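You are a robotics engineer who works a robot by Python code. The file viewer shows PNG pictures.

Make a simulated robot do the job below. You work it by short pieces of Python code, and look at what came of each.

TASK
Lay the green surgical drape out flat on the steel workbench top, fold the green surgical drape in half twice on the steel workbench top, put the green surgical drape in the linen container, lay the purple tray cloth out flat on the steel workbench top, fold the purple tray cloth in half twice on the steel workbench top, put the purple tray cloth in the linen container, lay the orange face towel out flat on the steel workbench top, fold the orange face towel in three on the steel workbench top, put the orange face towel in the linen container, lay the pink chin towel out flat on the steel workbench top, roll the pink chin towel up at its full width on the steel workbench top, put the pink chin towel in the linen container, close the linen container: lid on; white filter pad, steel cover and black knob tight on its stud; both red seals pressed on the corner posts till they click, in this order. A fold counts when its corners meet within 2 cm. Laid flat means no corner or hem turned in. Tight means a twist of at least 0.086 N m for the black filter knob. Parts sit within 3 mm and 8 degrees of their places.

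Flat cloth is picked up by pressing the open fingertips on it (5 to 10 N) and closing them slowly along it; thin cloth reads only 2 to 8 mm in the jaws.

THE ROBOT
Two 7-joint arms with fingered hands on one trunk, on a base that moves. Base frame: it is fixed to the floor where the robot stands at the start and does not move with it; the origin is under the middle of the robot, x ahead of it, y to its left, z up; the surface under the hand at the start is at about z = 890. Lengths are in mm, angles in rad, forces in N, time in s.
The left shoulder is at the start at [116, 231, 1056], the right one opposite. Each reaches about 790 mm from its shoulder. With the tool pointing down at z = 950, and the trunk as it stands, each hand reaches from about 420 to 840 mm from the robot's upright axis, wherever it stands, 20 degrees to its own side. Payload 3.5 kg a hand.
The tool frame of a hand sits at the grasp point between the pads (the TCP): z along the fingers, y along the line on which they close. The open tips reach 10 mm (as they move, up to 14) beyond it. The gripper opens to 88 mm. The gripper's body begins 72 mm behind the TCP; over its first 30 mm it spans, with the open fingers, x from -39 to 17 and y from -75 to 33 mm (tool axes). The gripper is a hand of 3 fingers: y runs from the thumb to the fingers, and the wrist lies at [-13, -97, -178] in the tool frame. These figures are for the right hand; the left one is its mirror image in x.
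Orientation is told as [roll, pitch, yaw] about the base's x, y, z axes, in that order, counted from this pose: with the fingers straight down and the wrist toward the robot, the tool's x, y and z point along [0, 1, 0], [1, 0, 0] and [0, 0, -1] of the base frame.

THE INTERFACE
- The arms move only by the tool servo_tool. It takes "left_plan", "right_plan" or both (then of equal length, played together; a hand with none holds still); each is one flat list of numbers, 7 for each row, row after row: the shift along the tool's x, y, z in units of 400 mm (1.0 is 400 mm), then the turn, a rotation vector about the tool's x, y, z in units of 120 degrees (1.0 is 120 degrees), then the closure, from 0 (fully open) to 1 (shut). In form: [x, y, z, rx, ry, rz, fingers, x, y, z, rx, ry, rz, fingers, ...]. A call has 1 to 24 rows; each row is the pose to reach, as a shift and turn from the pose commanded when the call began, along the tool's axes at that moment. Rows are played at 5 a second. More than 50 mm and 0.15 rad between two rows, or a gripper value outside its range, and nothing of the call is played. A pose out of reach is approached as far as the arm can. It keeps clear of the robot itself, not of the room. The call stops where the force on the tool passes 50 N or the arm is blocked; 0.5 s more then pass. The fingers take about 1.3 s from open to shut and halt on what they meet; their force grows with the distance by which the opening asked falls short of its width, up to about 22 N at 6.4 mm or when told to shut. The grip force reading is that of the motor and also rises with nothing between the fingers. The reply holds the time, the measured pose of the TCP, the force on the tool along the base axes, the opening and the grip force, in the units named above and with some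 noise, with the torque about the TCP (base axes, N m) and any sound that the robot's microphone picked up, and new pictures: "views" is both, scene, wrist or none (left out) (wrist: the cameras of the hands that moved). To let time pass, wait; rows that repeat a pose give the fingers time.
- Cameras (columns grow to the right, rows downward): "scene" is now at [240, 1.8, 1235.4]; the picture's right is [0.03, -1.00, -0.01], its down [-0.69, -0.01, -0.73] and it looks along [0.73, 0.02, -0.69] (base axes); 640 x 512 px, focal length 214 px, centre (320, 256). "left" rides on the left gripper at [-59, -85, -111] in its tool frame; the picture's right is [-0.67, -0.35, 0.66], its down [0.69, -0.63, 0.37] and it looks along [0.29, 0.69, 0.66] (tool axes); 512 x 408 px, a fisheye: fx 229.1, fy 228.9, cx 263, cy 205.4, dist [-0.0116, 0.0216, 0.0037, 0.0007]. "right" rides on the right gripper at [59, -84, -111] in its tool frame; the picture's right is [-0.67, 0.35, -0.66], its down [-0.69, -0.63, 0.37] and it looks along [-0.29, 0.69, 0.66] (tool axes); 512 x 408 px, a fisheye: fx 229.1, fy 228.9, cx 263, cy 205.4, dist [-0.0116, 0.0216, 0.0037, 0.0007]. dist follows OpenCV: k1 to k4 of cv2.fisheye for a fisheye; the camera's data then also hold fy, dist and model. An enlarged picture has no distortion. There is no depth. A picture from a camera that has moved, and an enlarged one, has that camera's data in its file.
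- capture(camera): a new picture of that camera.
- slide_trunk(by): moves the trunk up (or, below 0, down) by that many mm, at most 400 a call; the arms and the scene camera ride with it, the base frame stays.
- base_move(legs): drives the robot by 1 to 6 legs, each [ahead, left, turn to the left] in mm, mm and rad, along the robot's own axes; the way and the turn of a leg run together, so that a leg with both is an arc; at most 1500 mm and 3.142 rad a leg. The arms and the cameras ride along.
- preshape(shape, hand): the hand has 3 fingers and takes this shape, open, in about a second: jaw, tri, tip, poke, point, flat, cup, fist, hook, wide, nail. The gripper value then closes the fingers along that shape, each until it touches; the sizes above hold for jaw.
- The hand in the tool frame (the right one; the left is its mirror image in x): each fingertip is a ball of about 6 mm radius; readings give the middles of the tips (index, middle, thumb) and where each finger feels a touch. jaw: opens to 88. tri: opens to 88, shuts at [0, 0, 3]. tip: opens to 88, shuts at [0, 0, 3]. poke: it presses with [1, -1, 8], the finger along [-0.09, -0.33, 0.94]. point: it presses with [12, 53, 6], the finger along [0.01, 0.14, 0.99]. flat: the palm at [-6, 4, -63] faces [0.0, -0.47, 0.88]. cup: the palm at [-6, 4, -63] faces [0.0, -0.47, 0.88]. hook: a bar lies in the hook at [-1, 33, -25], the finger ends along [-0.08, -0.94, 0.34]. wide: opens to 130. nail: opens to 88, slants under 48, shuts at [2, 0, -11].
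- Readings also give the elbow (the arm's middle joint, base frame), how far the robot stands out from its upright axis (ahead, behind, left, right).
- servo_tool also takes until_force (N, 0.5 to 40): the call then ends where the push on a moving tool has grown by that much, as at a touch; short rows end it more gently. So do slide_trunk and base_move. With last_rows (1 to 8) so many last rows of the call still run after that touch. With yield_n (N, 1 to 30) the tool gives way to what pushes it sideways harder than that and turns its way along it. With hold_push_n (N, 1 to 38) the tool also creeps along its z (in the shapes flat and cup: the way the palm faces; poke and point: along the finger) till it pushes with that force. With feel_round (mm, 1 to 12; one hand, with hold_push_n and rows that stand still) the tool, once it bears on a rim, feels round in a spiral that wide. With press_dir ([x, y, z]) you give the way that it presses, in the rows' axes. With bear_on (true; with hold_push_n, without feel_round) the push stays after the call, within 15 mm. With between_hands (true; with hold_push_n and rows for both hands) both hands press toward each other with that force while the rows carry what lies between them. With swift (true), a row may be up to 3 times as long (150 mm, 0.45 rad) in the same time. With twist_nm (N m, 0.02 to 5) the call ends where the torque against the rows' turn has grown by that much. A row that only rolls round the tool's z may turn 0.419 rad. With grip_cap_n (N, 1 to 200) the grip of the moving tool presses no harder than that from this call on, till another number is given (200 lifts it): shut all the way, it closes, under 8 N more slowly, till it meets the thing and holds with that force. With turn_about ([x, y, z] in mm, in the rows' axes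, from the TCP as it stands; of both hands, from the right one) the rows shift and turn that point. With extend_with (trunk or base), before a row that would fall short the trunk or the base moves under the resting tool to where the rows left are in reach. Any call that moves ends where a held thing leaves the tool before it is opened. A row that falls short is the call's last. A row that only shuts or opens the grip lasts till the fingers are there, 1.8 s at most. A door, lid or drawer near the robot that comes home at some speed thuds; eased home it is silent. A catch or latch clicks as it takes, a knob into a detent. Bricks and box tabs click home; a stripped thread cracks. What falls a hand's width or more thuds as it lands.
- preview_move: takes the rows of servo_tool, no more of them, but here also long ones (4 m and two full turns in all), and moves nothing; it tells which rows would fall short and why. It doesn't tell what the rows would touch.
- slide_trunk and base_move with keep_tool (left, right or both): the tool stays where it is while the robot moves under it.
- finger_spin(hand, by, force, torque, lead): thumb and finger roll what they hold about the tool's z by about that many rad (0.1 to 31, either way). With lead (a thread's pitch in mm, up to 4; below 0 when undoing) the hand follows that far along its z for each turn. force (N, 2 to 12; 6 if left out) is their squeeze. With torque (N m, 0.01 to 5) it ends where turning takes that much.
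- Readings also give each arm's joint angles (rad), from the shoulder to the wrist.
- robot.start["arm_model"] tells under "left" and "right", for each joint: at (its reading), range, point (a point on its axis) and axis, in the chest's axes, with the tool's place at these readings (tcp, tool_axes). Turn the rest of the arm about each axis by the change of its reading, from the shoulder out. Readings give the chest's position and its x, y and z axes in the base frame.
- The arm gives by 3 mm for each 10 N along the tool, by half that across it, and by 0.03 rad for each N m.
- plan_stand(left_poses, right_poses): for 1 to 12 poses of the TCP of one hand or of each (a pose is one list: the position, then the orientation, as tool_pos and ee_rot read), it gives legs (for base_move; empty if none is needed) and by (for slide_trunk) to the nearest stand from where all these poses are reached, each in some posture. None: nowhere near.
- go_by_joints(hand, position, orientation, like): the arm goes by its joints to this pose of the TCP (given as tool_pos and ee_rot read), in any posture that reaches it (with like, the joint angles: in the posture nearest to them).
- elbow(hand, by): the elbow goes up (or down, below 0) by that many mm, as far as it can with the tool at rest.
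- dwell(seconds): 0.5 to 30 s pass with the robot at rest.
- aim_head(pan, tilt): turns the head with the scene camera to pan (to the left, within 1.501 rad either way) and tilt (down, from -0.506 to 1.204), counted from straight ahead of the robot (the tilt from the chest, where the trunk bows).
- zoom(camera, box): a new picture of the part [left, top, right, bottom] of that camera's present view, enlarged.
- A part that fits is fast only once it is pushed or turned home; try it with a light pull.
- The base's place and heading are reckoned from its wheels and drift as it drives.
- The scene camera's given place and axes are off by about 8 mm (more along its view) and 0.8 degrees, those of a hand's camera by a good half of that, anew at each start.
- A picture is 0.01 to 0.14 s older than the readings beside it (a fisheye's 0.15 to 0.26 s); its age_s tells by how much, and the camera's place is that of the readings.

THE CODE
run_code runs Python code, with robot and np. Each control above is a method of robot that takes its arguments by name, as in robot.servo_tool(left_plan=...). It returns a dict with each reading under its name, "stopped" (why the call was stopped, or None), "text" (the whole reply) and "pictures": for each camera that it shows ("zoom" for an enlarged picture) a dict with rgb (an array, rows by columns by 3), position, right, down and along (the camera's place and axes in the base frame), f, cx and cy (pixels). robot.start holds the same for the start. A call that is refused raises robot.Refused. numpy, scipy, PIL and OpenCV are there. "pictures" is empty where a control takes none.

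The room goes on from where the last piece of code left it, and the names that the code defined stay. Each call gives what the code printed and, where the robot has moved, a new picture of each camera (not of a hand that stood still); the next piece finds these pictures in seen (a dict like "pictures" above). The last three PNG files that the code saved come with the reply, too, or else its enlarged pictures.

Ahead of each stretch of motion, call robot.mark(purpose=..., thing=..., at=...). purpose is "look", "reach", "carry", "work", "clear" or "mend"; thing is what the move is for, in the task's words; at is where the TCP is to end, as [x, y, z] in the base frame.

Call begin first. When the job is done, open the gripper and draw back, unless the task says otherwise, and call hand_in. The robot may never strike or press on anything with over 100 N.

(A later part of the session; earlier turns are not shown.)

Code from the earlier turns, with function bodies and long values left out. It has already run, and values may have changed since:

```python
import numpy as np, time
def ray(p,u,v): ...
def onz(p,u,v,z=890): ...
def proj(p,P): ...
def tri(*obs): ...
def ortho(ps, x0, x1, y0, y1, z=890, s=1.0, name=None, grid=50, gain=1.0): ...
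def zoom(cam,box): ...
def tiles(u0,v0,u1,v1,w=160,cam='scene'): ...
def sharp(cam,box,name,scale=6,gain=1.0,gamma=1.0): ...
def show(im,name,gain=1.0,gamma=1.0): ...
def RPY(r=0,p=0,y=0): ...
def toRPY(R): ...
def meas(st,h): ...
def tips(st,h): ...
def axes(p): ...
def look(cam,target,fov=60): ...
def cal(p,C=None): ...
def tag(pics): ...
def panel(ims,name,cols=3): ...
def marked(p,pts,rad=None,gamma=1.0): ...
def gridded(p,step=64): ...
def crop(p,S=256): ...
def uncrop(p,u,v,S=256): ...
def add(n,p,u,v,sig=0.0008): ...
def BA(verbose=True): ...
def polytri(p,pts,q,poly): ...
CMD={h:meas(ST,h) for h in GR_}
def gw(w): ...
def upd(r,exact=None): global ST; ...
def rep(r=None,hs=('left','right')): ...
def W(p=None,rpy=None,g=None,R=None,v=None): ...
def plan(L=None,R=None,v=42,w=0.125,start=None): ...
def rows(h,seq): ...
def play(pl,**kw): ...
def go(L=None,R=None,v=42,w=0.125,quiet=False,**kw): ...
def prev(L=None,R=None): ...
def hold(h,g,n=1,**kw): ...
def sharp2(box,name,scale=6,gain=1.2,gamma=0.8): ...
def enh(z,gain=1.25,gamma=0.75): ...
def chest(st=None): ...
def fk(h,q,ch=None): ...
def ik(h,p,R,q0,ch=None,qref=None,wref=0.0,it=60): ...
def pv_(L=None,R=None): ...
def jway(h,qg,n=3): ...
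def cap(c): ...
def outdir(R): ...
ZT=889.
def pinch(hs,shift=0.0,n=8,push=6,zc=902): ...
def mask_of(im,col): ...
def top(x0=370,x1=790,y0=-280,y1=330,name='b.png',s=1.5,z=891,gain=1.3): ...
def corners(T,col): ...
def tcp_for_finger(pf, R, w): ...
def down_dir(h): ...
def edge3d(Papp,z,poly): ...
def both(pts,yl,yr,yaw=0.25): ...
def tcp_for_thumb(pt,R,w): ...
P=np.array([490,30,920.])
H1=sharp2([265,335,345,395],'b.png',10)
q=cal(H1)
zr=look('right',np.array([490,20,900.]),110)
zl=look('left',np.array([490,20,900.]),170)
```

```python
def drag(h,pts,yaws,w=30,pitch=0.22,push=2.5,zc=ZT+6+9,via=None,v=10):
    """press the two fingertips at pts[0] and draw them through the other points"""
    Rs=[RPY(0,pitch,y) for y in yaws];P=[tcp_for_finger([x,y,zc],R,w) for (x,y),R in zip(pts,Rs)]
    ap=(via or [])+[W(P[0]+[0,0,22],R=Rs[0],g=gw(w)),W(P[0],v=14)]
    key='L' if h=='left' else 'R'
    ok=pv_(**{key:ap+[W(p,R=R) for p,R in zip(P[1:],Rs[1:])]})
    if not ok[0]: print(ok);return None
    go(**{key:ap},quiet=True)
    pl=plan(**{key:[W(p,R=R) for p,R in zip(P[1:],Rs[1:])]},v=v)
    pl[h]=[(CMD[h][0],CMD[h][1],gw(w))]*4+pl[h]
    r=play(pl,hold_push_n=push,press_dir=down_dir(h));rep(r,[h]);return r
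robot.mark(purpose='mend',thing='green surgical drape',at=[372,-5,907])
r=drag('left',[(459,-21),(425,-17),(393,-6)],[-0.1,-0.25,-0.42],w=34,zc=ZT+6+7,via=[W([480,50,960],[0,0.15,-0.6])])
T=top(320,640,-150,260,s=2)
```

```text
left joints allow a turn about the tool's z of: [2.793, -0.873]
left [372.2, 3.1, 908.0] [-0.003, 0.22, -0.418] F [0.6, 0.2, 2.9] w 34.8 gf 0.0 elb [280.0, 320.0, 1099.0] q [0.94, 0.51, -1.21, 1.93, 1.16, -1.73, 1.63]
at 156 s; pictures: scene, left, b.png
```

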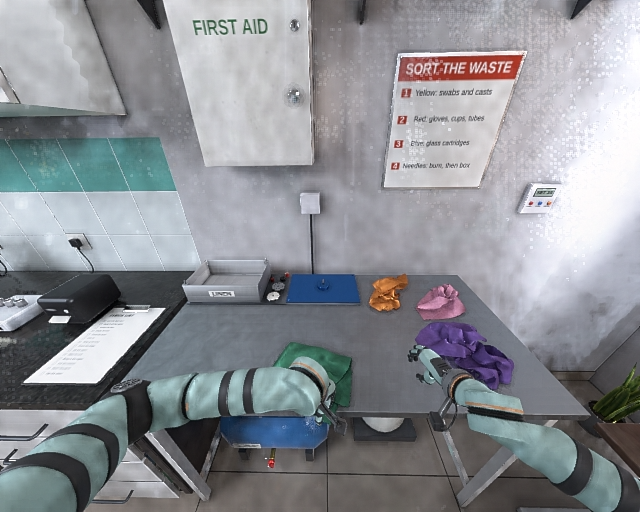

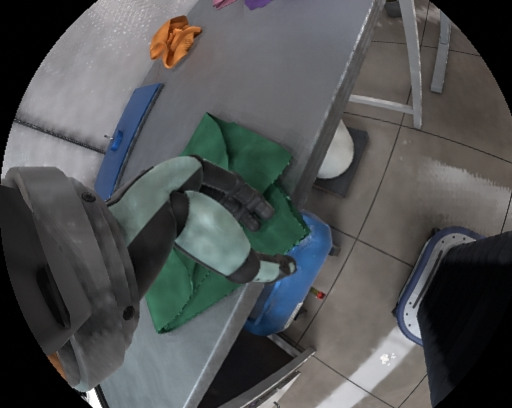

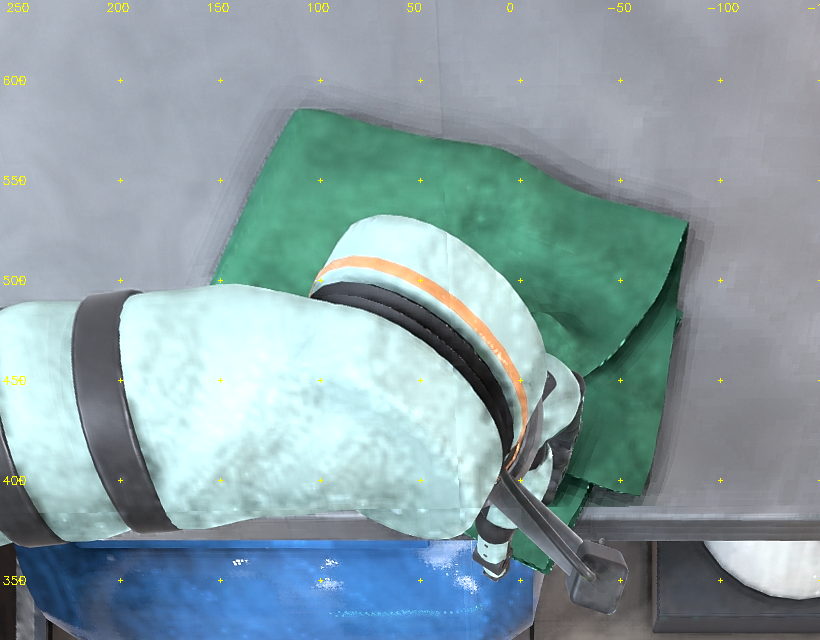

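```python
p=CMD['left'][0]
Rm=RPY(0,-0.8,-0.55);PG=np.array([371,-3,891.])
Lw=[W(p+[-6,3,18]),W([342,14,912],[0,-0.5,-0.5]),W([345,13,892],R=Rm,g=gw(26)),W(PG,v=12)]
ok=pv_(Lw);print(ok)
if ok[0]:
    robot.mark(purpose='reach',thing='green surgical drape',at=PG.tolist())
    r=go(Lw,until_force=None) if False else go(Lw)
    panel([enh(look('left',PG,130)),enh(look('scene',PG,45)),enh(look('right',PG,70))],'a.png',3)
```

```text
(True, 13, 'every row is in reach')
left joints allow a turn about the tool's z of: [2.618, -1.571]
left [371.4, -4.8, 889.6] [-0.003, -0.795, -0.548] F [-0.1, 0.5, -0.2] w 24.9 gf 0.1 elb [189.0, 381.0, 1038.0] q [0.58, 0.64, -1.5, 1.95, -0.68, -1.15, 2.08]
at 159 s; pictures: scene, left, a.png
```

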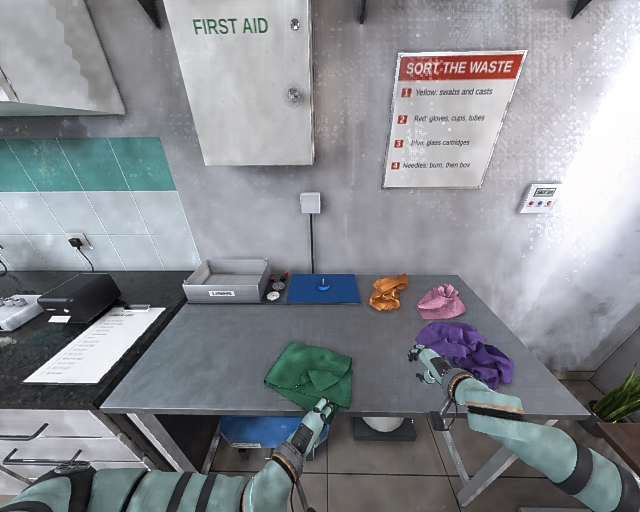

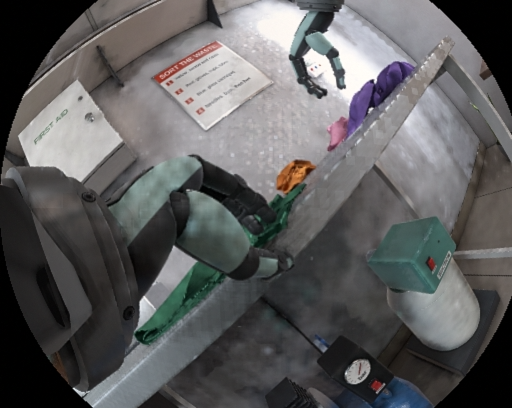

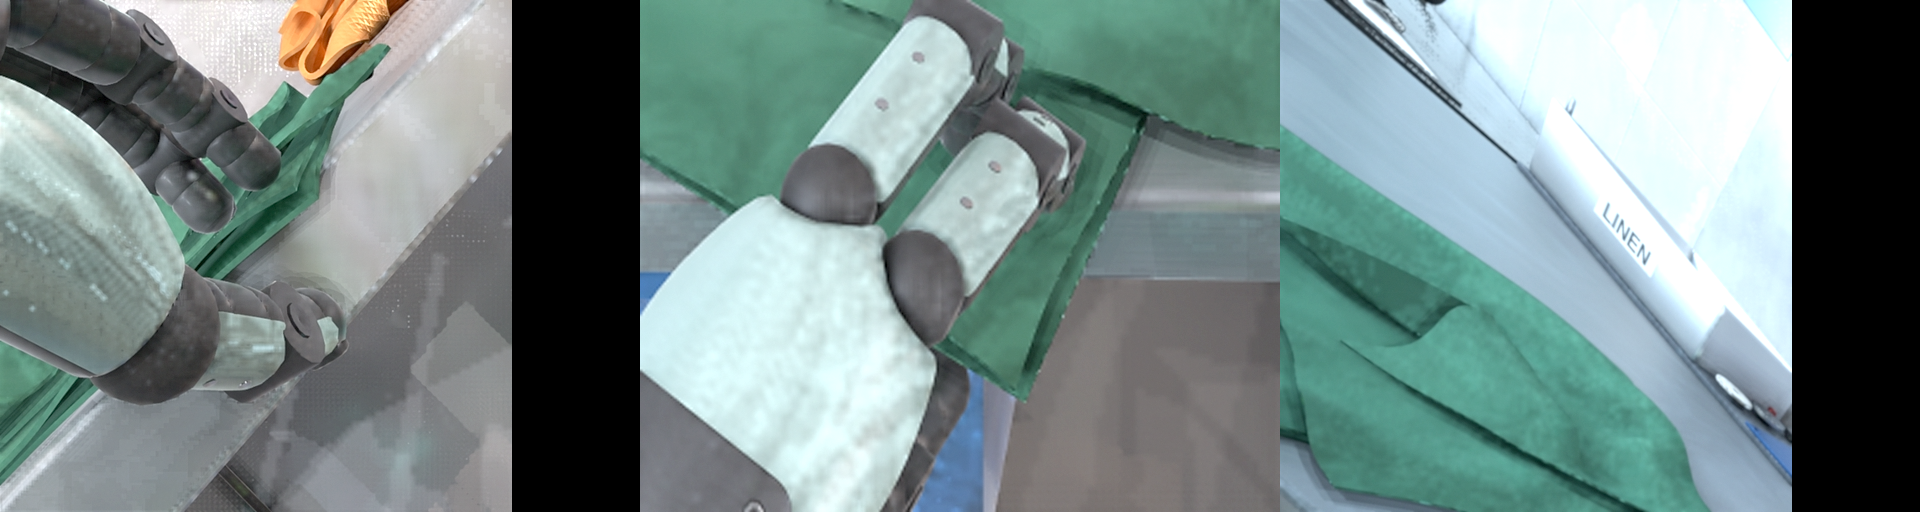

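```python
p,R_=CMD['left']
r=go([W(p+[-3,1,2],g=gw(6)),W(g=1.0),W()],quiet=True);r=hold('left',1.0,n=2)
Lw=[W([375,5,940]),W([450,60,1120],[0,-0.6,-0.8]),W([520,110,1300],[0,-0.5,-1.0])]
Rw=[W(),W([480,-200,1070],[0.3,-0.35,0.3]),W([510,-130,1180],[0.7,-0.3,0.3],g=gw(36))]
ok=pv_(Lw,Rw);print(ok)
if ok[0]:
    robot.mark(purpose='mend',thing='green surgical drape',at=[520,110,1300])
    r=go(Lw,Rw,v=32)
    time.sleep(1.5)
    H1=sharp2([240,205,360,385],'a.png',5)
    zl=look('left',np.array([530,70,1180.]),220);zr=look('right',np.array([530,70,1180.]),180)
    panel([enh(zl),enh(zr)],'b.png',2)
```

```text
left joints allow a turn about the tool's z of: [2.618, -1.571]
left [367.4, -3.0, 893.8] [0.002, -0.799, -0.553] F [-1.7, -0.2, 6.2] w 0.0 gf 13.2 elb [188.0, 382.0, 1039.0] q [0.58, 0.65, -1.5, 1.96, -0.68, -1.16, 2.07] 
(True, 12, 'every row is in reach')
left joints allow a turn about the tool's z of: [5.76, -0.524] | right joints allow a turn about the tool's z of: [2.269, -1.745]
left [520.8, 108.4, 1298.8] [-0.004, -0.497, -0.996] F [0.1, 0.3, -0.4] w 0.0 gf 12.6 elb [195.0, 385.0, 1490.0] q [2.49, 1.14, -2.42, 1.75, 0.4, 0.48, 1.53] 
right [508.9, -130.3, 1181.5] [0.702, -0.304, 0.296] F [-0.7, 0.6, -0.7] w 35.2 gf 0.0 elb [214.0, -476.0, 1205.0] q [0.89, 1.15, -0.62, 1.93, 1.69, -0.77, 0.9]
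at 168 s; pictures: scene, right, left, a.png, b.png
```

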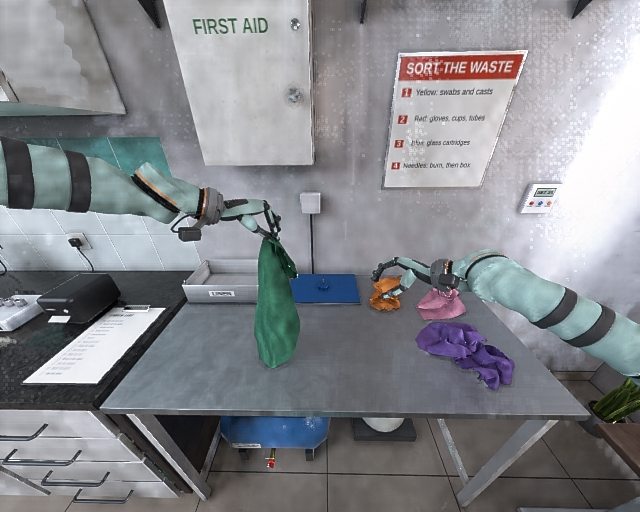

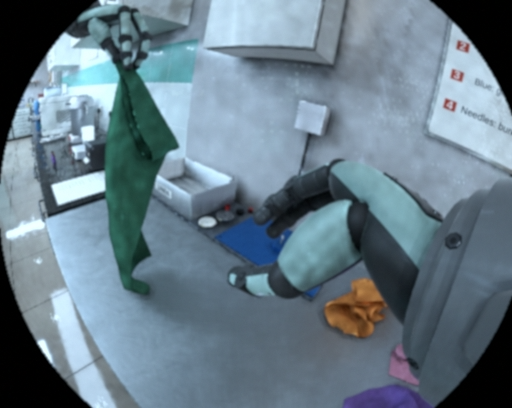

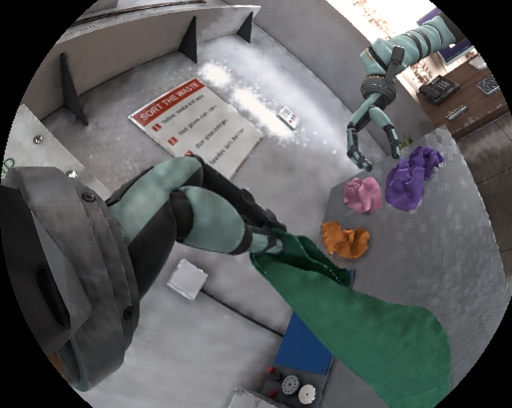

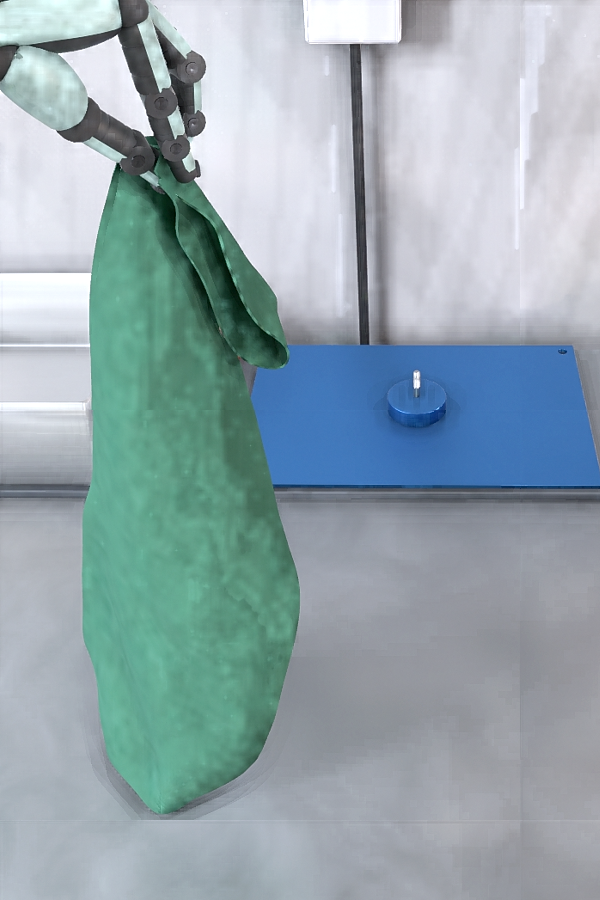

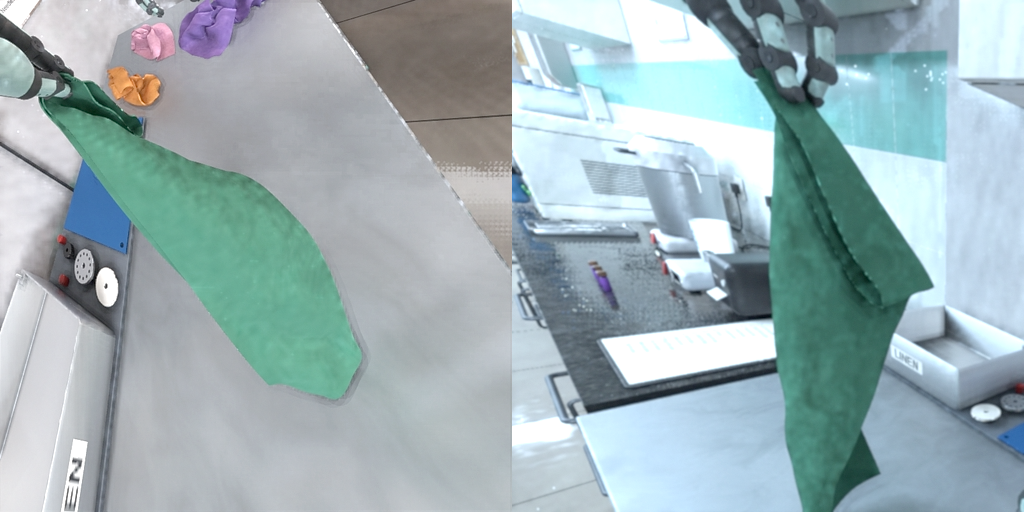

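```python
q=cal(H1)
print(tri((q,283,366),(cal(zr),366,305)),tri((q,272,290),(cal(zr),420,288)))
rest=[W([500,140,1340],[0,-0.4,-0.6]),W([470,140,1300]),W([660,140,1100]),W([460,140,912],[0,-0.7,-0.9])]
for e in ([0,-0.3,0.1],[0,-0.1,0.0],[0,-0.5,0.1],[0,-0.2,-0.1]):
    print(e,pv_(L=[W([520,120,1330],e)]),pv_(L=[W([520,120,1330],e)]+rest))
```

```text
(array([ 542.8,   68.7, 1179. ]), [0.2, 0.2]) (array([ 598.2,   80.7, 1186.1]), [3.0, 3.0])
[0, -0.3, 0.1] (False, 10, 'left hand would fall short: row 6, 7, 8, 9, 10 (row 6: joint 5, 7 at its end (1 is at the shoulder); short by 3.0 mm and 0.14 rad; another posture of the arm reaches the last pose; with extend_with the robot looks for a place from') (False, 37, 'left hand would fall short: row 5, 6, 7, 8, 9, 10, 11 (row 5: joint 5, 7 at its end (1 is at the shoulder); short by 2.0 mm and 0.105 rad; another posture of the arm reaches the last pose; with extend_with the robot looks for a pl')
[0, -0.1, 0.0] (False, 10, 'left hand would fall short: row 7, 8, 9, 10 (row 7: joint 5, 7 at its end (1 is at the shoulder); short by 3.0 mm and 0.122 rad; another posture of the arm reaches the last pose; with extend_with the robot looks for a place from w') (False, 36, 'left hand would fall short: row 6, 7, 8, 9, 10 (row 6: joint 5, 7 at its end (1 is at the shoulder); short by 4.0 mm and 0.192 rad; another posture of the arm reaches the last pose; with extend_with the robot looks for a place fro')
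[0, -0.5, 0.1] (True, 10, 'every row is in reach') (True, 37, 'every row is in reach')
[0, -0.2, -0.1] (False, 9, 'left hand would fall short: row 7, 8, 9 (row 7: joint 5, 7 at its end (1 is at the shoulder); short by 4.0 mm and 0.14 rad; another posture of the arm reaches the last pose; with extend_with the robot looks for a place from which ') (False, 34, 'left hand would fall short: row 6, 7, 8, 9 (row 6: joint 5, 7 at its end (1 is at the shoulder); short by 2.0 mm and 0.105 rad; another posture of the arm reaches the last pose; with extend_with the robot looks for a place from wh')
at 168 s; pictures: scene
```

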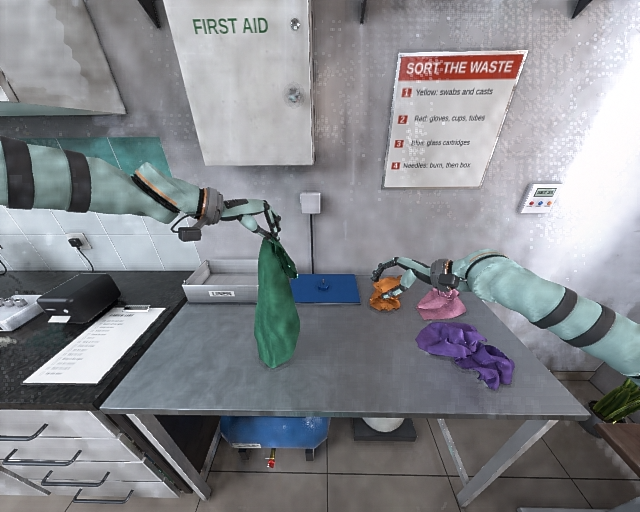

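```python
r=go([W([520,120,1330],[0,-0.5,0.1])])
time.sleep(1.5)
H1=sharp2([245,195,335,305],'a.png',6)
zl=look('left',np.array([560,100,1230.]),130);zr=look('right',np.array([560,100,1230.]),110)
panel([enh(zl),enh(zr)],'b.png',2)
```

```text
left joints allow a turn about the tool's z of: [0.698, -1.396]
left [520.8, 117.5, 1328.5] [0.002, -0.498, 0.101] F [0.2, 0.0, 0.3] w 0.0 gf 13.6 elb [155.0, 291.0, 1560.0] q [2.79, 0.85, -2.41, 1.99, 1.45, -0.93, 2.13]
at 174 s; pictures: scene, left, a.png, b.png
```

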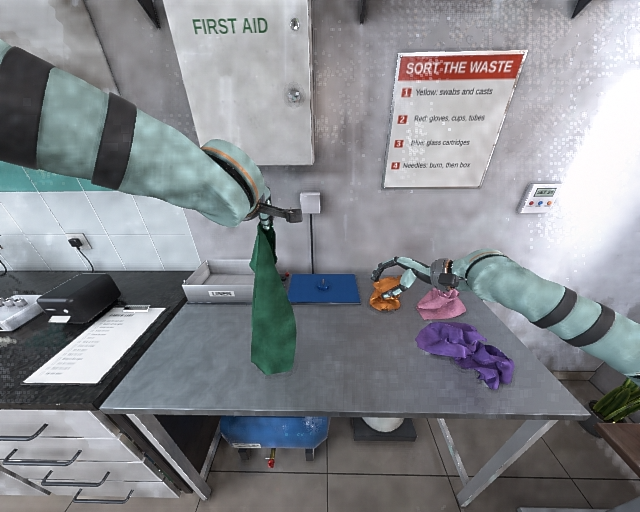

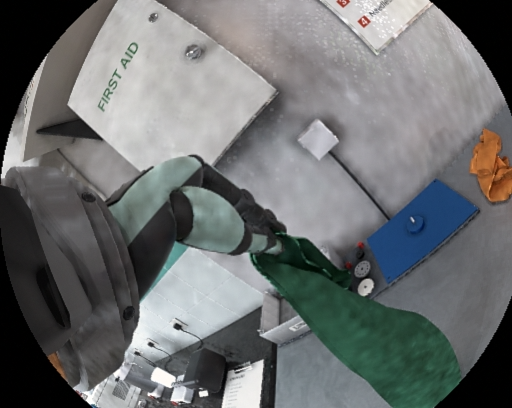

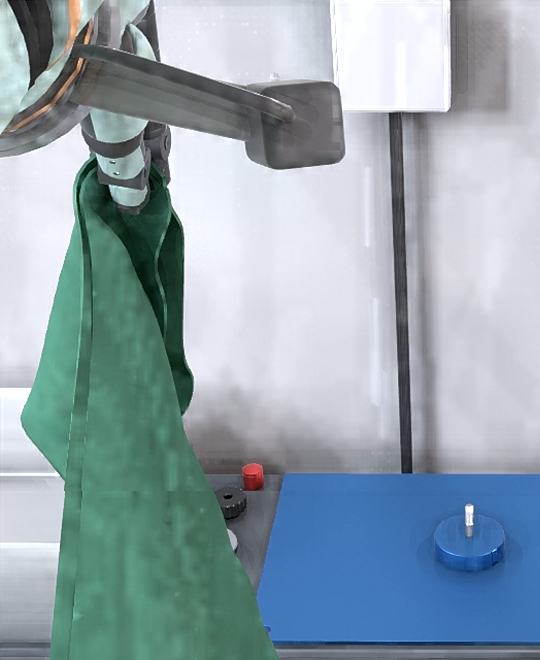

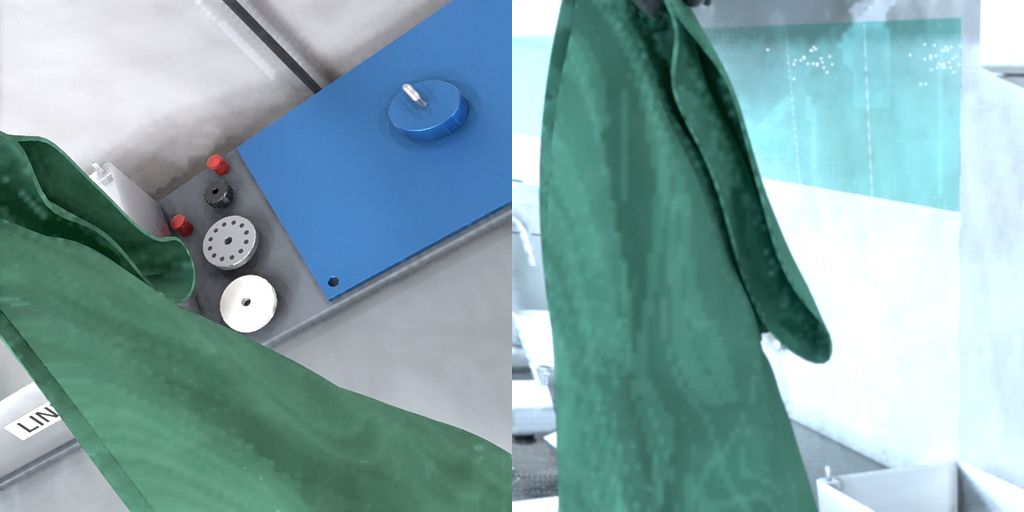

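```python
q=cal(H1)
Cf,e=tri((q,184,414),(cal(zl),181,302),(cal(zr),311,361));print(Cf,e)
polytri(H1,[(192,390),(186,360),(184,300),(183,240)],zr,[(319,350),(312,318),(285,270),(255,200),(228,110),(200,50)])
polytri(H1,[(163,320),(157,270)],zr,[(290,350),(245,310),(215,240),(195,170),(165,100)])
print(tri((q,22,418),(cal(zr),250,332)))
```

```text
[ 564.4  125.4 1205. ] [4.1, 7.1, 3.4]
(192, 390) [ 567.4  117.5 1216.8] [0.0, 0.0]
(186, 360) [ 561.1  116.7 1234.6] [0.1, 0.1]
(184, 300) [ 543.5  110.  1270.4] [0.1, 0.1]
(183, 240) [ 533.6  105.  1299.7] [0.0, 0.0]
(163, 320) [ 527.1  114.5 1270.4] [0.1, 0.1]
(157, 270) [ 520.   112.4 1293.5] [0.6, 0.6]
(array([ 570.8,  191.6, 1204.1]), [2.6, 2.6])
at 174 s; pictures: none, as the robot has not moved
```

```python
PG=np.array([559,130,1224.])
for e in ([1.1,-0.25,0.0],[1.0,-0.2,0.0],[0.95,-0.1,0.0]):
    Rm=RPY(*e)
    Rw=[W(PG-Rm[:,2]*70,R=Rm,g=gw(38)),W(PG,v=20)]
    rest=[W([520,40,1330],[0.3,-0.4,0.4]),W([470,22,1300],[0,-0.4,0.6]),W([660,22,1100]),W([460,22,912],[0,-0.7,0.6])]
    ok=pv_(R=Rw+rest);print(e,ok)
    if ok[0]: break
if ok[0]:
    robot.mark(purpose='reach',thing='green surgical drape',at=PG.tolist())
    r=go(R=Rw)
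    panel([enh(look('right',PG,120)),enh(look('left',PG,80)),enh(look('scene',PG,50))],'b.png',3)
```

```text
[1.1, -0.25, 0.0] (True, 39, 'every row is in reach')
right joints allow a turn about the tool's z of: [1.396, -1.92]
right [559.9, 132.7, 1226.5] [1.101, -0.259, -0.005] F [0.7, -0.1, 0.3] w 37.4 gf 0.0 elb [324.0, -267.0, 1158.0] q [1.17, 0.37, -0.73, 1.6, 0.78, -0.87, 1.83]
at 177 s; pictures: scene, right, b.png
```

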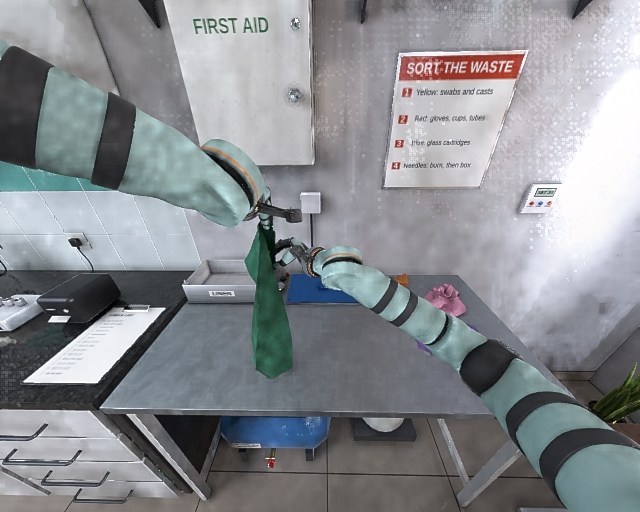

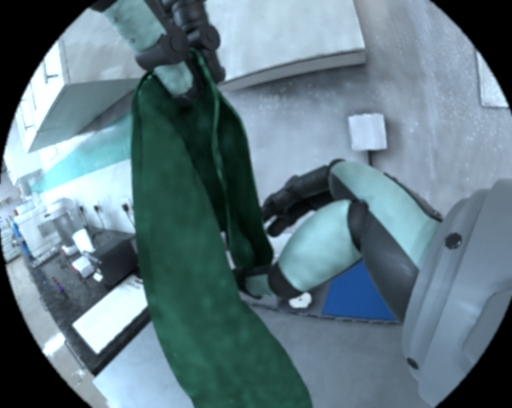

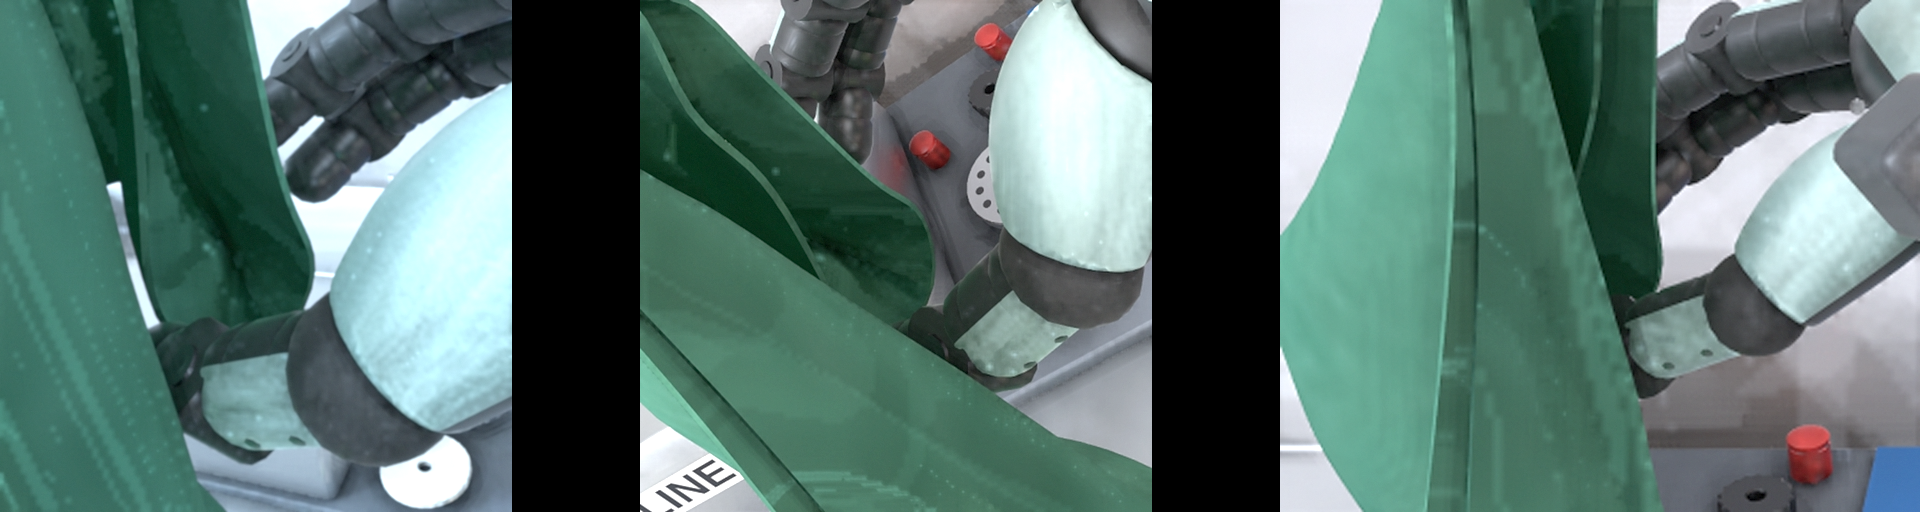

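```python
r=go(R=[W(g=1.0),W()],grip_cap_n=13,quiet=True);r=hold('right',1.0,n=3)
Lw=[W([510,125,1335],[0,-0.45,-0.35]),W([490,125,1340],[0,-0.4,-0.8])]
Rw=[W([530,50,1270],[0.6,-0.35,0.25]),W([490,11,1342],[0,-0.4,0.6])]
pl=plan(Lw,Rw);print([round(float(np.linalg.norm(a[0]-b[0]))) for a,b in zip(pl['left'],pl['right'])])
ok=pv_(Lw,Rw);print(ok)
if ok[0]:
    robot.mark(purpose='work',thing='green surgical drape',at=[490,11,1342])
    r=go(Lw,Rw)
    time.sleep(1.5)
    H1=sharp2([240,195,360,385],'a.png',4)
    zl=look('left',np.array([490,70,1000.]),130);zr=look('right',np.array([490,70,1000.]),130)
    panel([enh(zl),enh(zr)],'b.png',2)
```

```text
right joints allow a turn about the tool's z of: [1.396, -1.92]
right [560.3, 132.6, 1226.0] [1.101, -0.259, -0.005] F [-0.7, -0.1, 0.3] w 4.7 gf 13.3 elb [324.0, -267.0, 1158.0] q [1.17, 0.37, -0.73, 1.6, 0.78, -0.87, 1.83] 
[109, 102, 100, 101, 101, 103, 106, 110, 113, 114]
(True, 10, 'every row is in reach')
left joints allow a turn about the tool's z of: [1.222, -2.269] | right joints allow a turn about the tool's z of: [1.92, -1.92]
left [492.6, 123.0, 1339.7] [-0.007, -0.399, -0.803] F [-0.7, -4.8, 0.6] w 0.0 gf 12.9 elb [181.0, 441.0, 1447.0] q [2.26, 1.38, -1.81, 1.87, 2.27, -0.63, 0.23] 
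right [489.8, 14.9, 1342.0] [-0.003, -0.407, 0.599] F [1.0, 4.3, -1.9] w 0.8 gf 13.1 elb [314.0, -347.0, 1355.0] q [1.7, 0.83, -0.87, 1.85, 1.57, -1.48, 1.3]
at 187 s; pictures: scene, right, left, a.png, b.png
```

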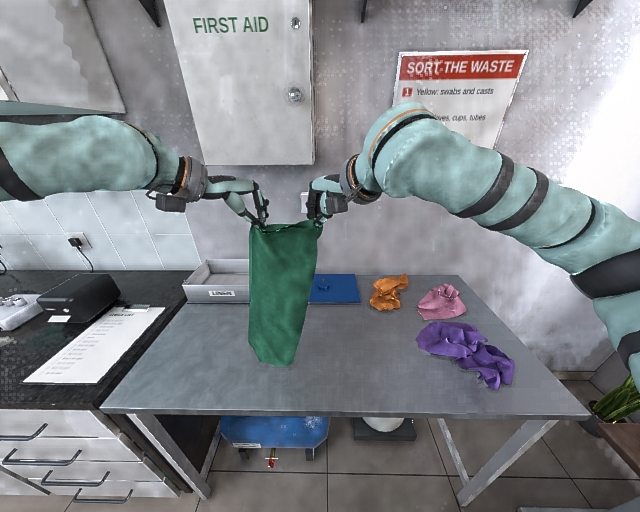

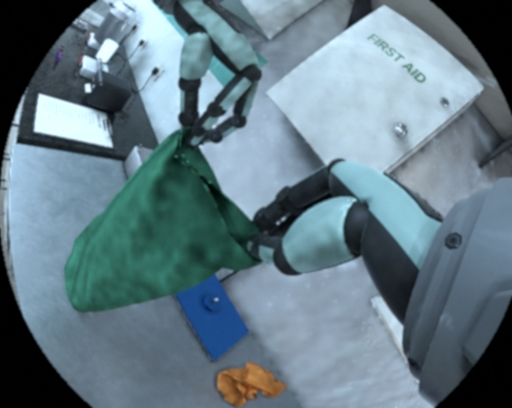

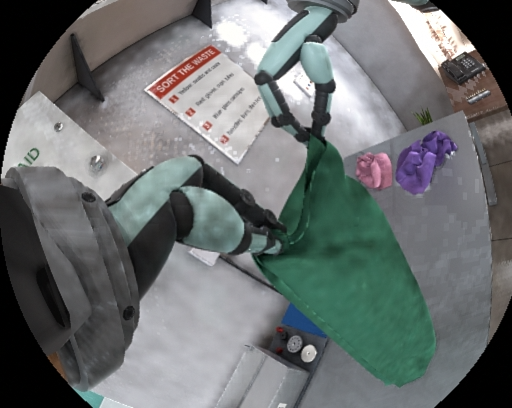

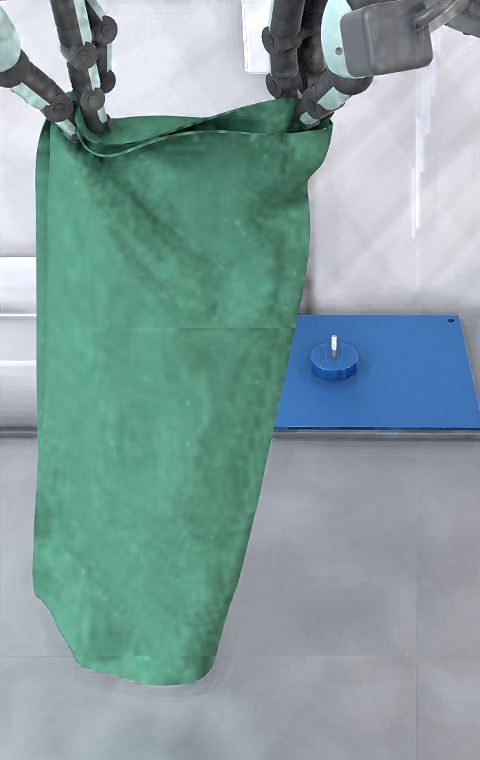

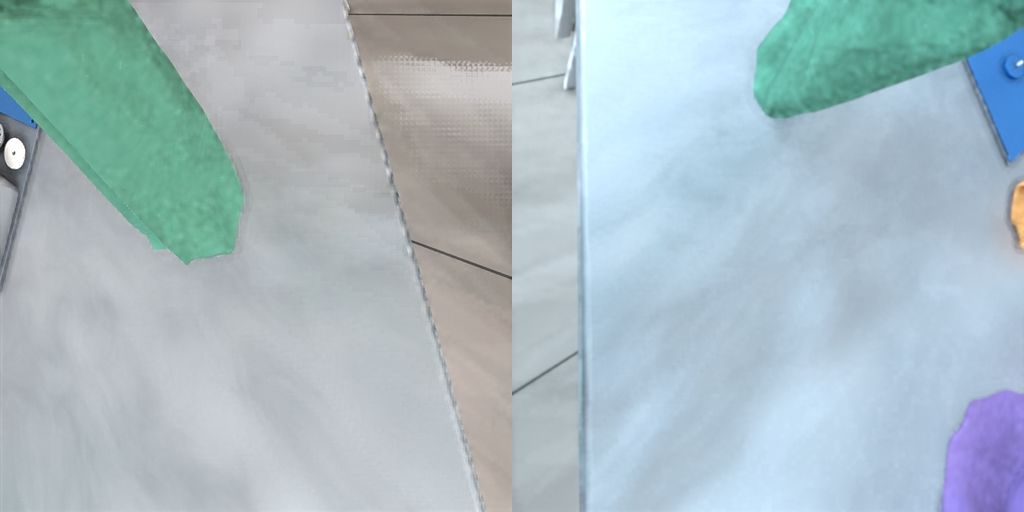

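```python
P=np.array([505,110,950.])
zs=look('scene',P,70);zl=look('left',P,70);zr=look('right',P,70)
panel([enh(zs),enh(zl),enh(zr)],'b.png',3)
```

```text
at 187 s; pictures: b.png
```

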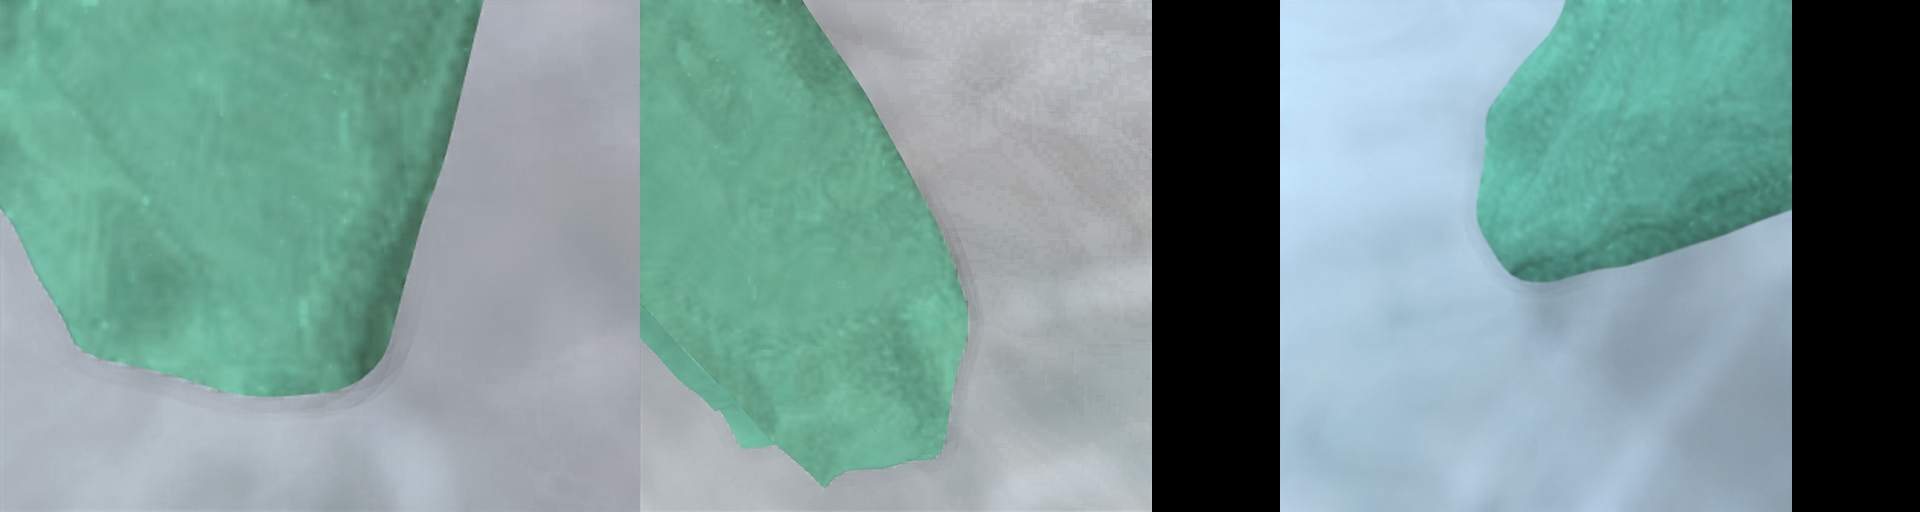

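```python
q=cal(H1)
print(tri((cal(zs),80,348),(cal(zl),303,455)),tri((q,35,597),(cal(zl),186,487)),tri((cal(zs),370,375),(cal(zr),240,280)))
for z in (900,930,960): print(onz(cal(zl),102,447,z))
```

```text
(array([478.4, 180.7, 943.3]), [1.1, 1.1]) (array([498.7, 209.1, 987.5]), [0.4, 0.4]) (array([485.8,  96.6, 922.6]), [2.4, 2.4])
[559.6 220.9 900. ]
[547.8 218.3 930. ]
[536.  215.8 960. ]
at 187 s; pictures: none, as the robot has not moved
```

```python
def two(pts,yl,yr,dz=0,dx=0,yaws=(-0.8,0.6)):
    return [W([x,yl,z],[0,p,yaws[0]]) for x,z,p in pts],[W([x+(dx*k/(len(pts)-1) if len(pts)>1 else 0),yr,z+dz],[0,p,yaws[1]]) for k,(x,z,p) in enumerate(pts)]
Lw,Rw=two([(620,1345,-0.45)],112,6,dz=16)
L2,R2=two([(640,1310,-0.45),(590,1250,-0.4),(500,1170,-0.3),(430,1105,-0.2),(470,1085,-0.1),(570,1020,0),(625,915,0.15)],112,6,dz=10)
ok=pv_(Lw+L2,Rw+R2);print(ok)
if ok[0]:
    r=go(Lw,Rw,v=25)
    time.sleep(1.5)
    H1=sharp2([240,185,360,365],'a.png',4)
    zl=look('left',np.array([620,90,950.]),90);zr=look('right',np.array([620,90,950.]),90)
    panel([enh(zl),enh(zr)],'b.png',2)
```

```text
(True, 20, 'every row is in reach')
left joints allow a turn about the tool's z of: [0.873, -2.269] | right joints allow a turn about the tool's z of: [1.571, -1.047]
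left [622.3, 110.2, 1345.3] [-0.008, -0.452, -0.804] F [0.5, -2.0, 0.7] w 0.0 gf 12.5 elb [268.0, 380.0, 1414.0] q [1.99, 1.05, -1.6, 1.28, 2.51, -0.73, -0.13] 
right [617.1, 8.3, 1362.2] [-0.007, -0.454, 0.602] F [-0.3, 2.9, -1.6] w 0.8 gf 13.1 elb [331.0, -291.0, 1340.0] q [1.71, 0.64, -0.82, 1.27, 1.51, -1.27, 0.78]
at 191 s; pictures: scene, right, left, a.png, b.png
```

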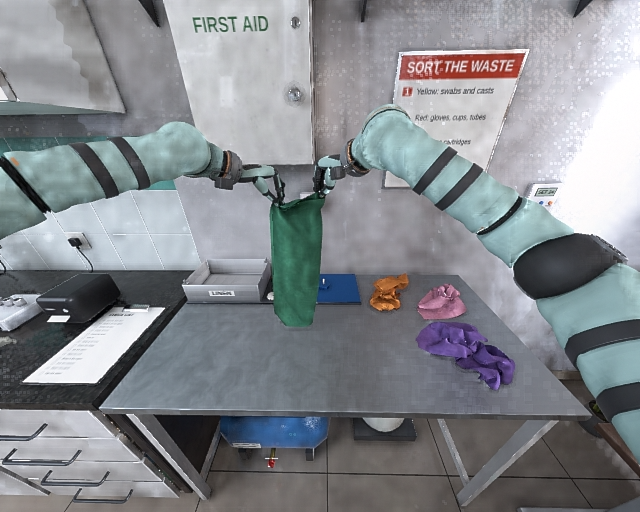

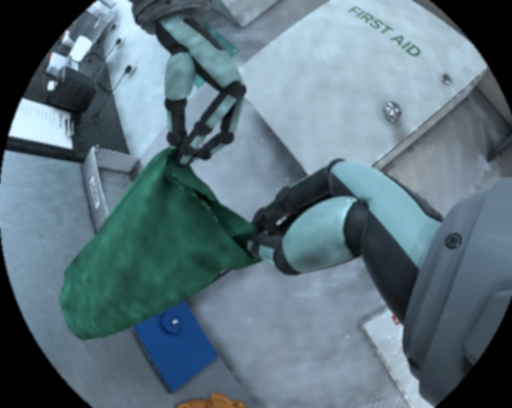

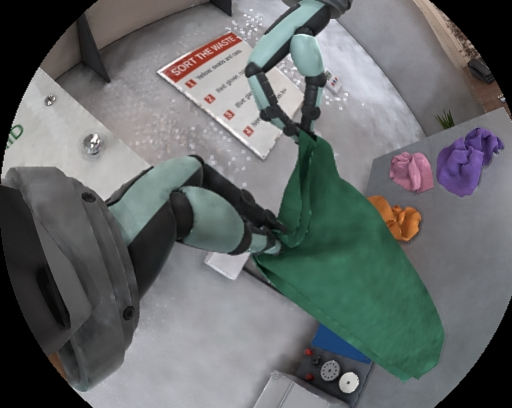

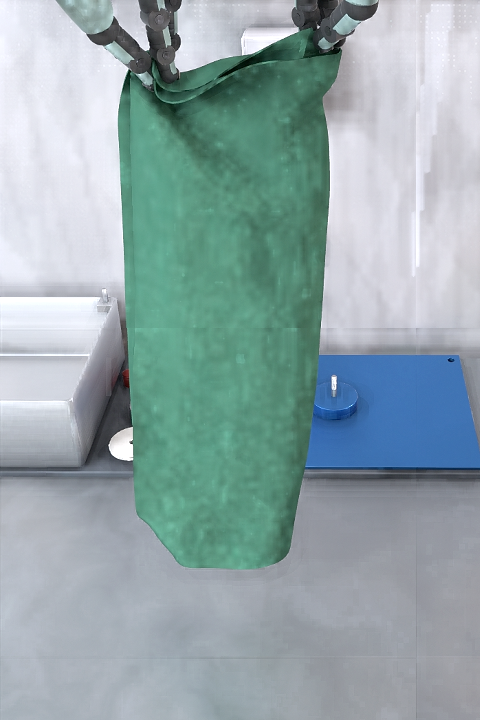

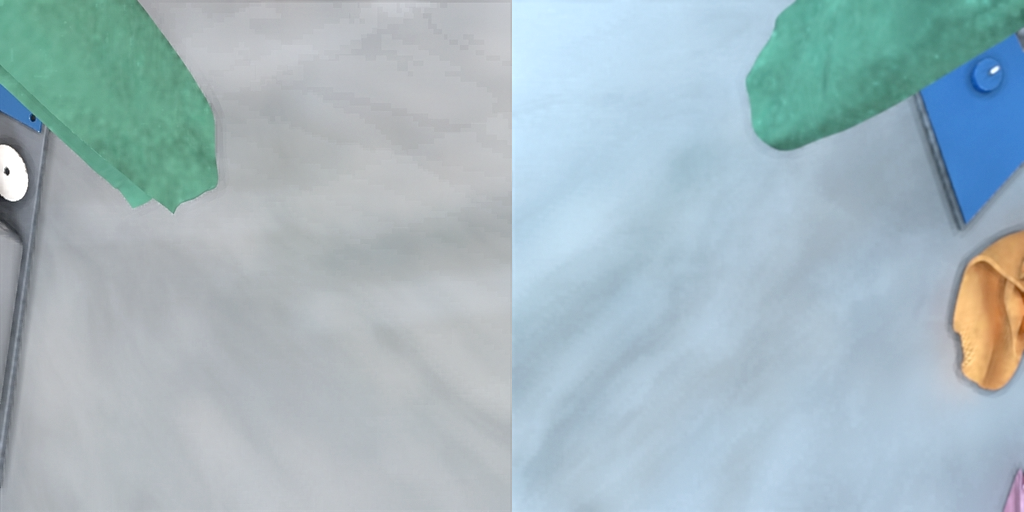

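```python
P=onz(cal(zl),160,200,970)
z1=look('left',P,30);z2=look('scene',P,24);z3=look('right',P,40)
panel([enh(z1,1.4),enh(z3,1.4),enh(z2,1.4)],'b.png',3);print(P)
```

```text
[630.3 158.  970. ]
at 191 s; pictures: b.png
```

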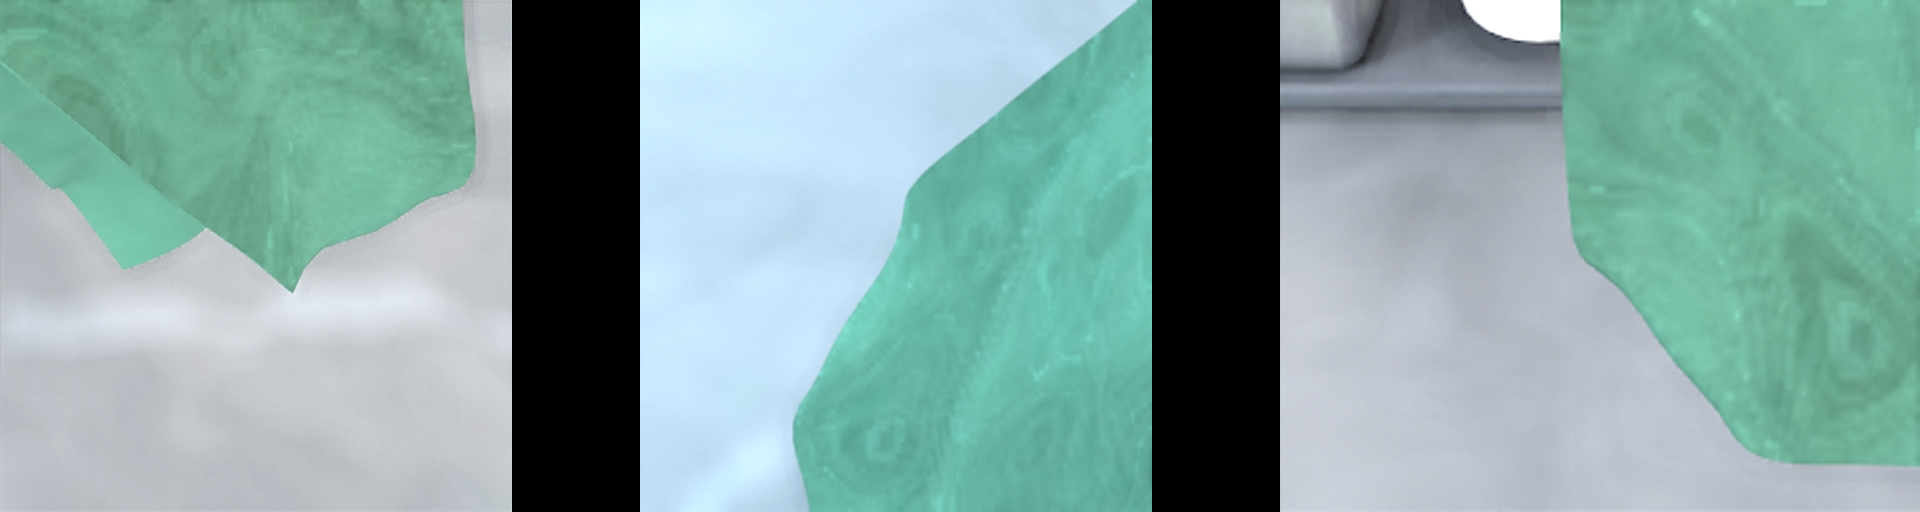

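```python
robot.mark(purpose='mend',thing='green surgical drape',at=[580,10,1385])
(pl_,Rl),(pr_,Rr)=CMD['left'],CMD['right']
pl0=np.array([600,110,1372.]);pr0=np.array([600,9,1388.])
seq=[(0,0),(-80,10),(10,-10),(-80,10),(10,-10),(-80,10),(0,0),(0,0)]
pl={'left':[(pl0+[dx,0,dz],Rl,1.0) for dx,dz in seq],'right':[(pr0+[dx,0,dz],Rr,1.0) for dx,dz in seq]}
r=play(pl,swift=True);rep(r)
time.sleep(2.5)
H1=sharp2([240,175,360,365],'a.png',4)
zl=look('left',np.array([600,100,980.]),70);zr=look('right',np.array([600,100,980.]),70)
panel([enh(zl),enh(zr)],'b.png',2)
```

```text
left joints allow a turn about the tool's z of: [0.873, -2.269] | right joints allow a turn about the tool's z of: [1.745, -1.047]
left [603.6, 109.8, 1370.9] [-0.006, -0.448, -0.804] F [-0.1, -1.3, 0.4] w 0.0 gf 12.6 elb [254.0, 386.0, 1433.0] q [2.06, 1.1, -1.61, 1.33, 2.5, -0.77, -0.05] 
right [597.5, 11.3, 1389.7] [0.002, -0.457, 0.594] F [0.8, 2.3, -0.9] w 0.7 gf 12.6 elb [328.0, -293.0, 1352.0] q [1.75, 0.66, -0.8, 1.32, 1.55, -1.35, 0.85]
at 197 s; pictures: scene, right, left, a.png, b.png
```

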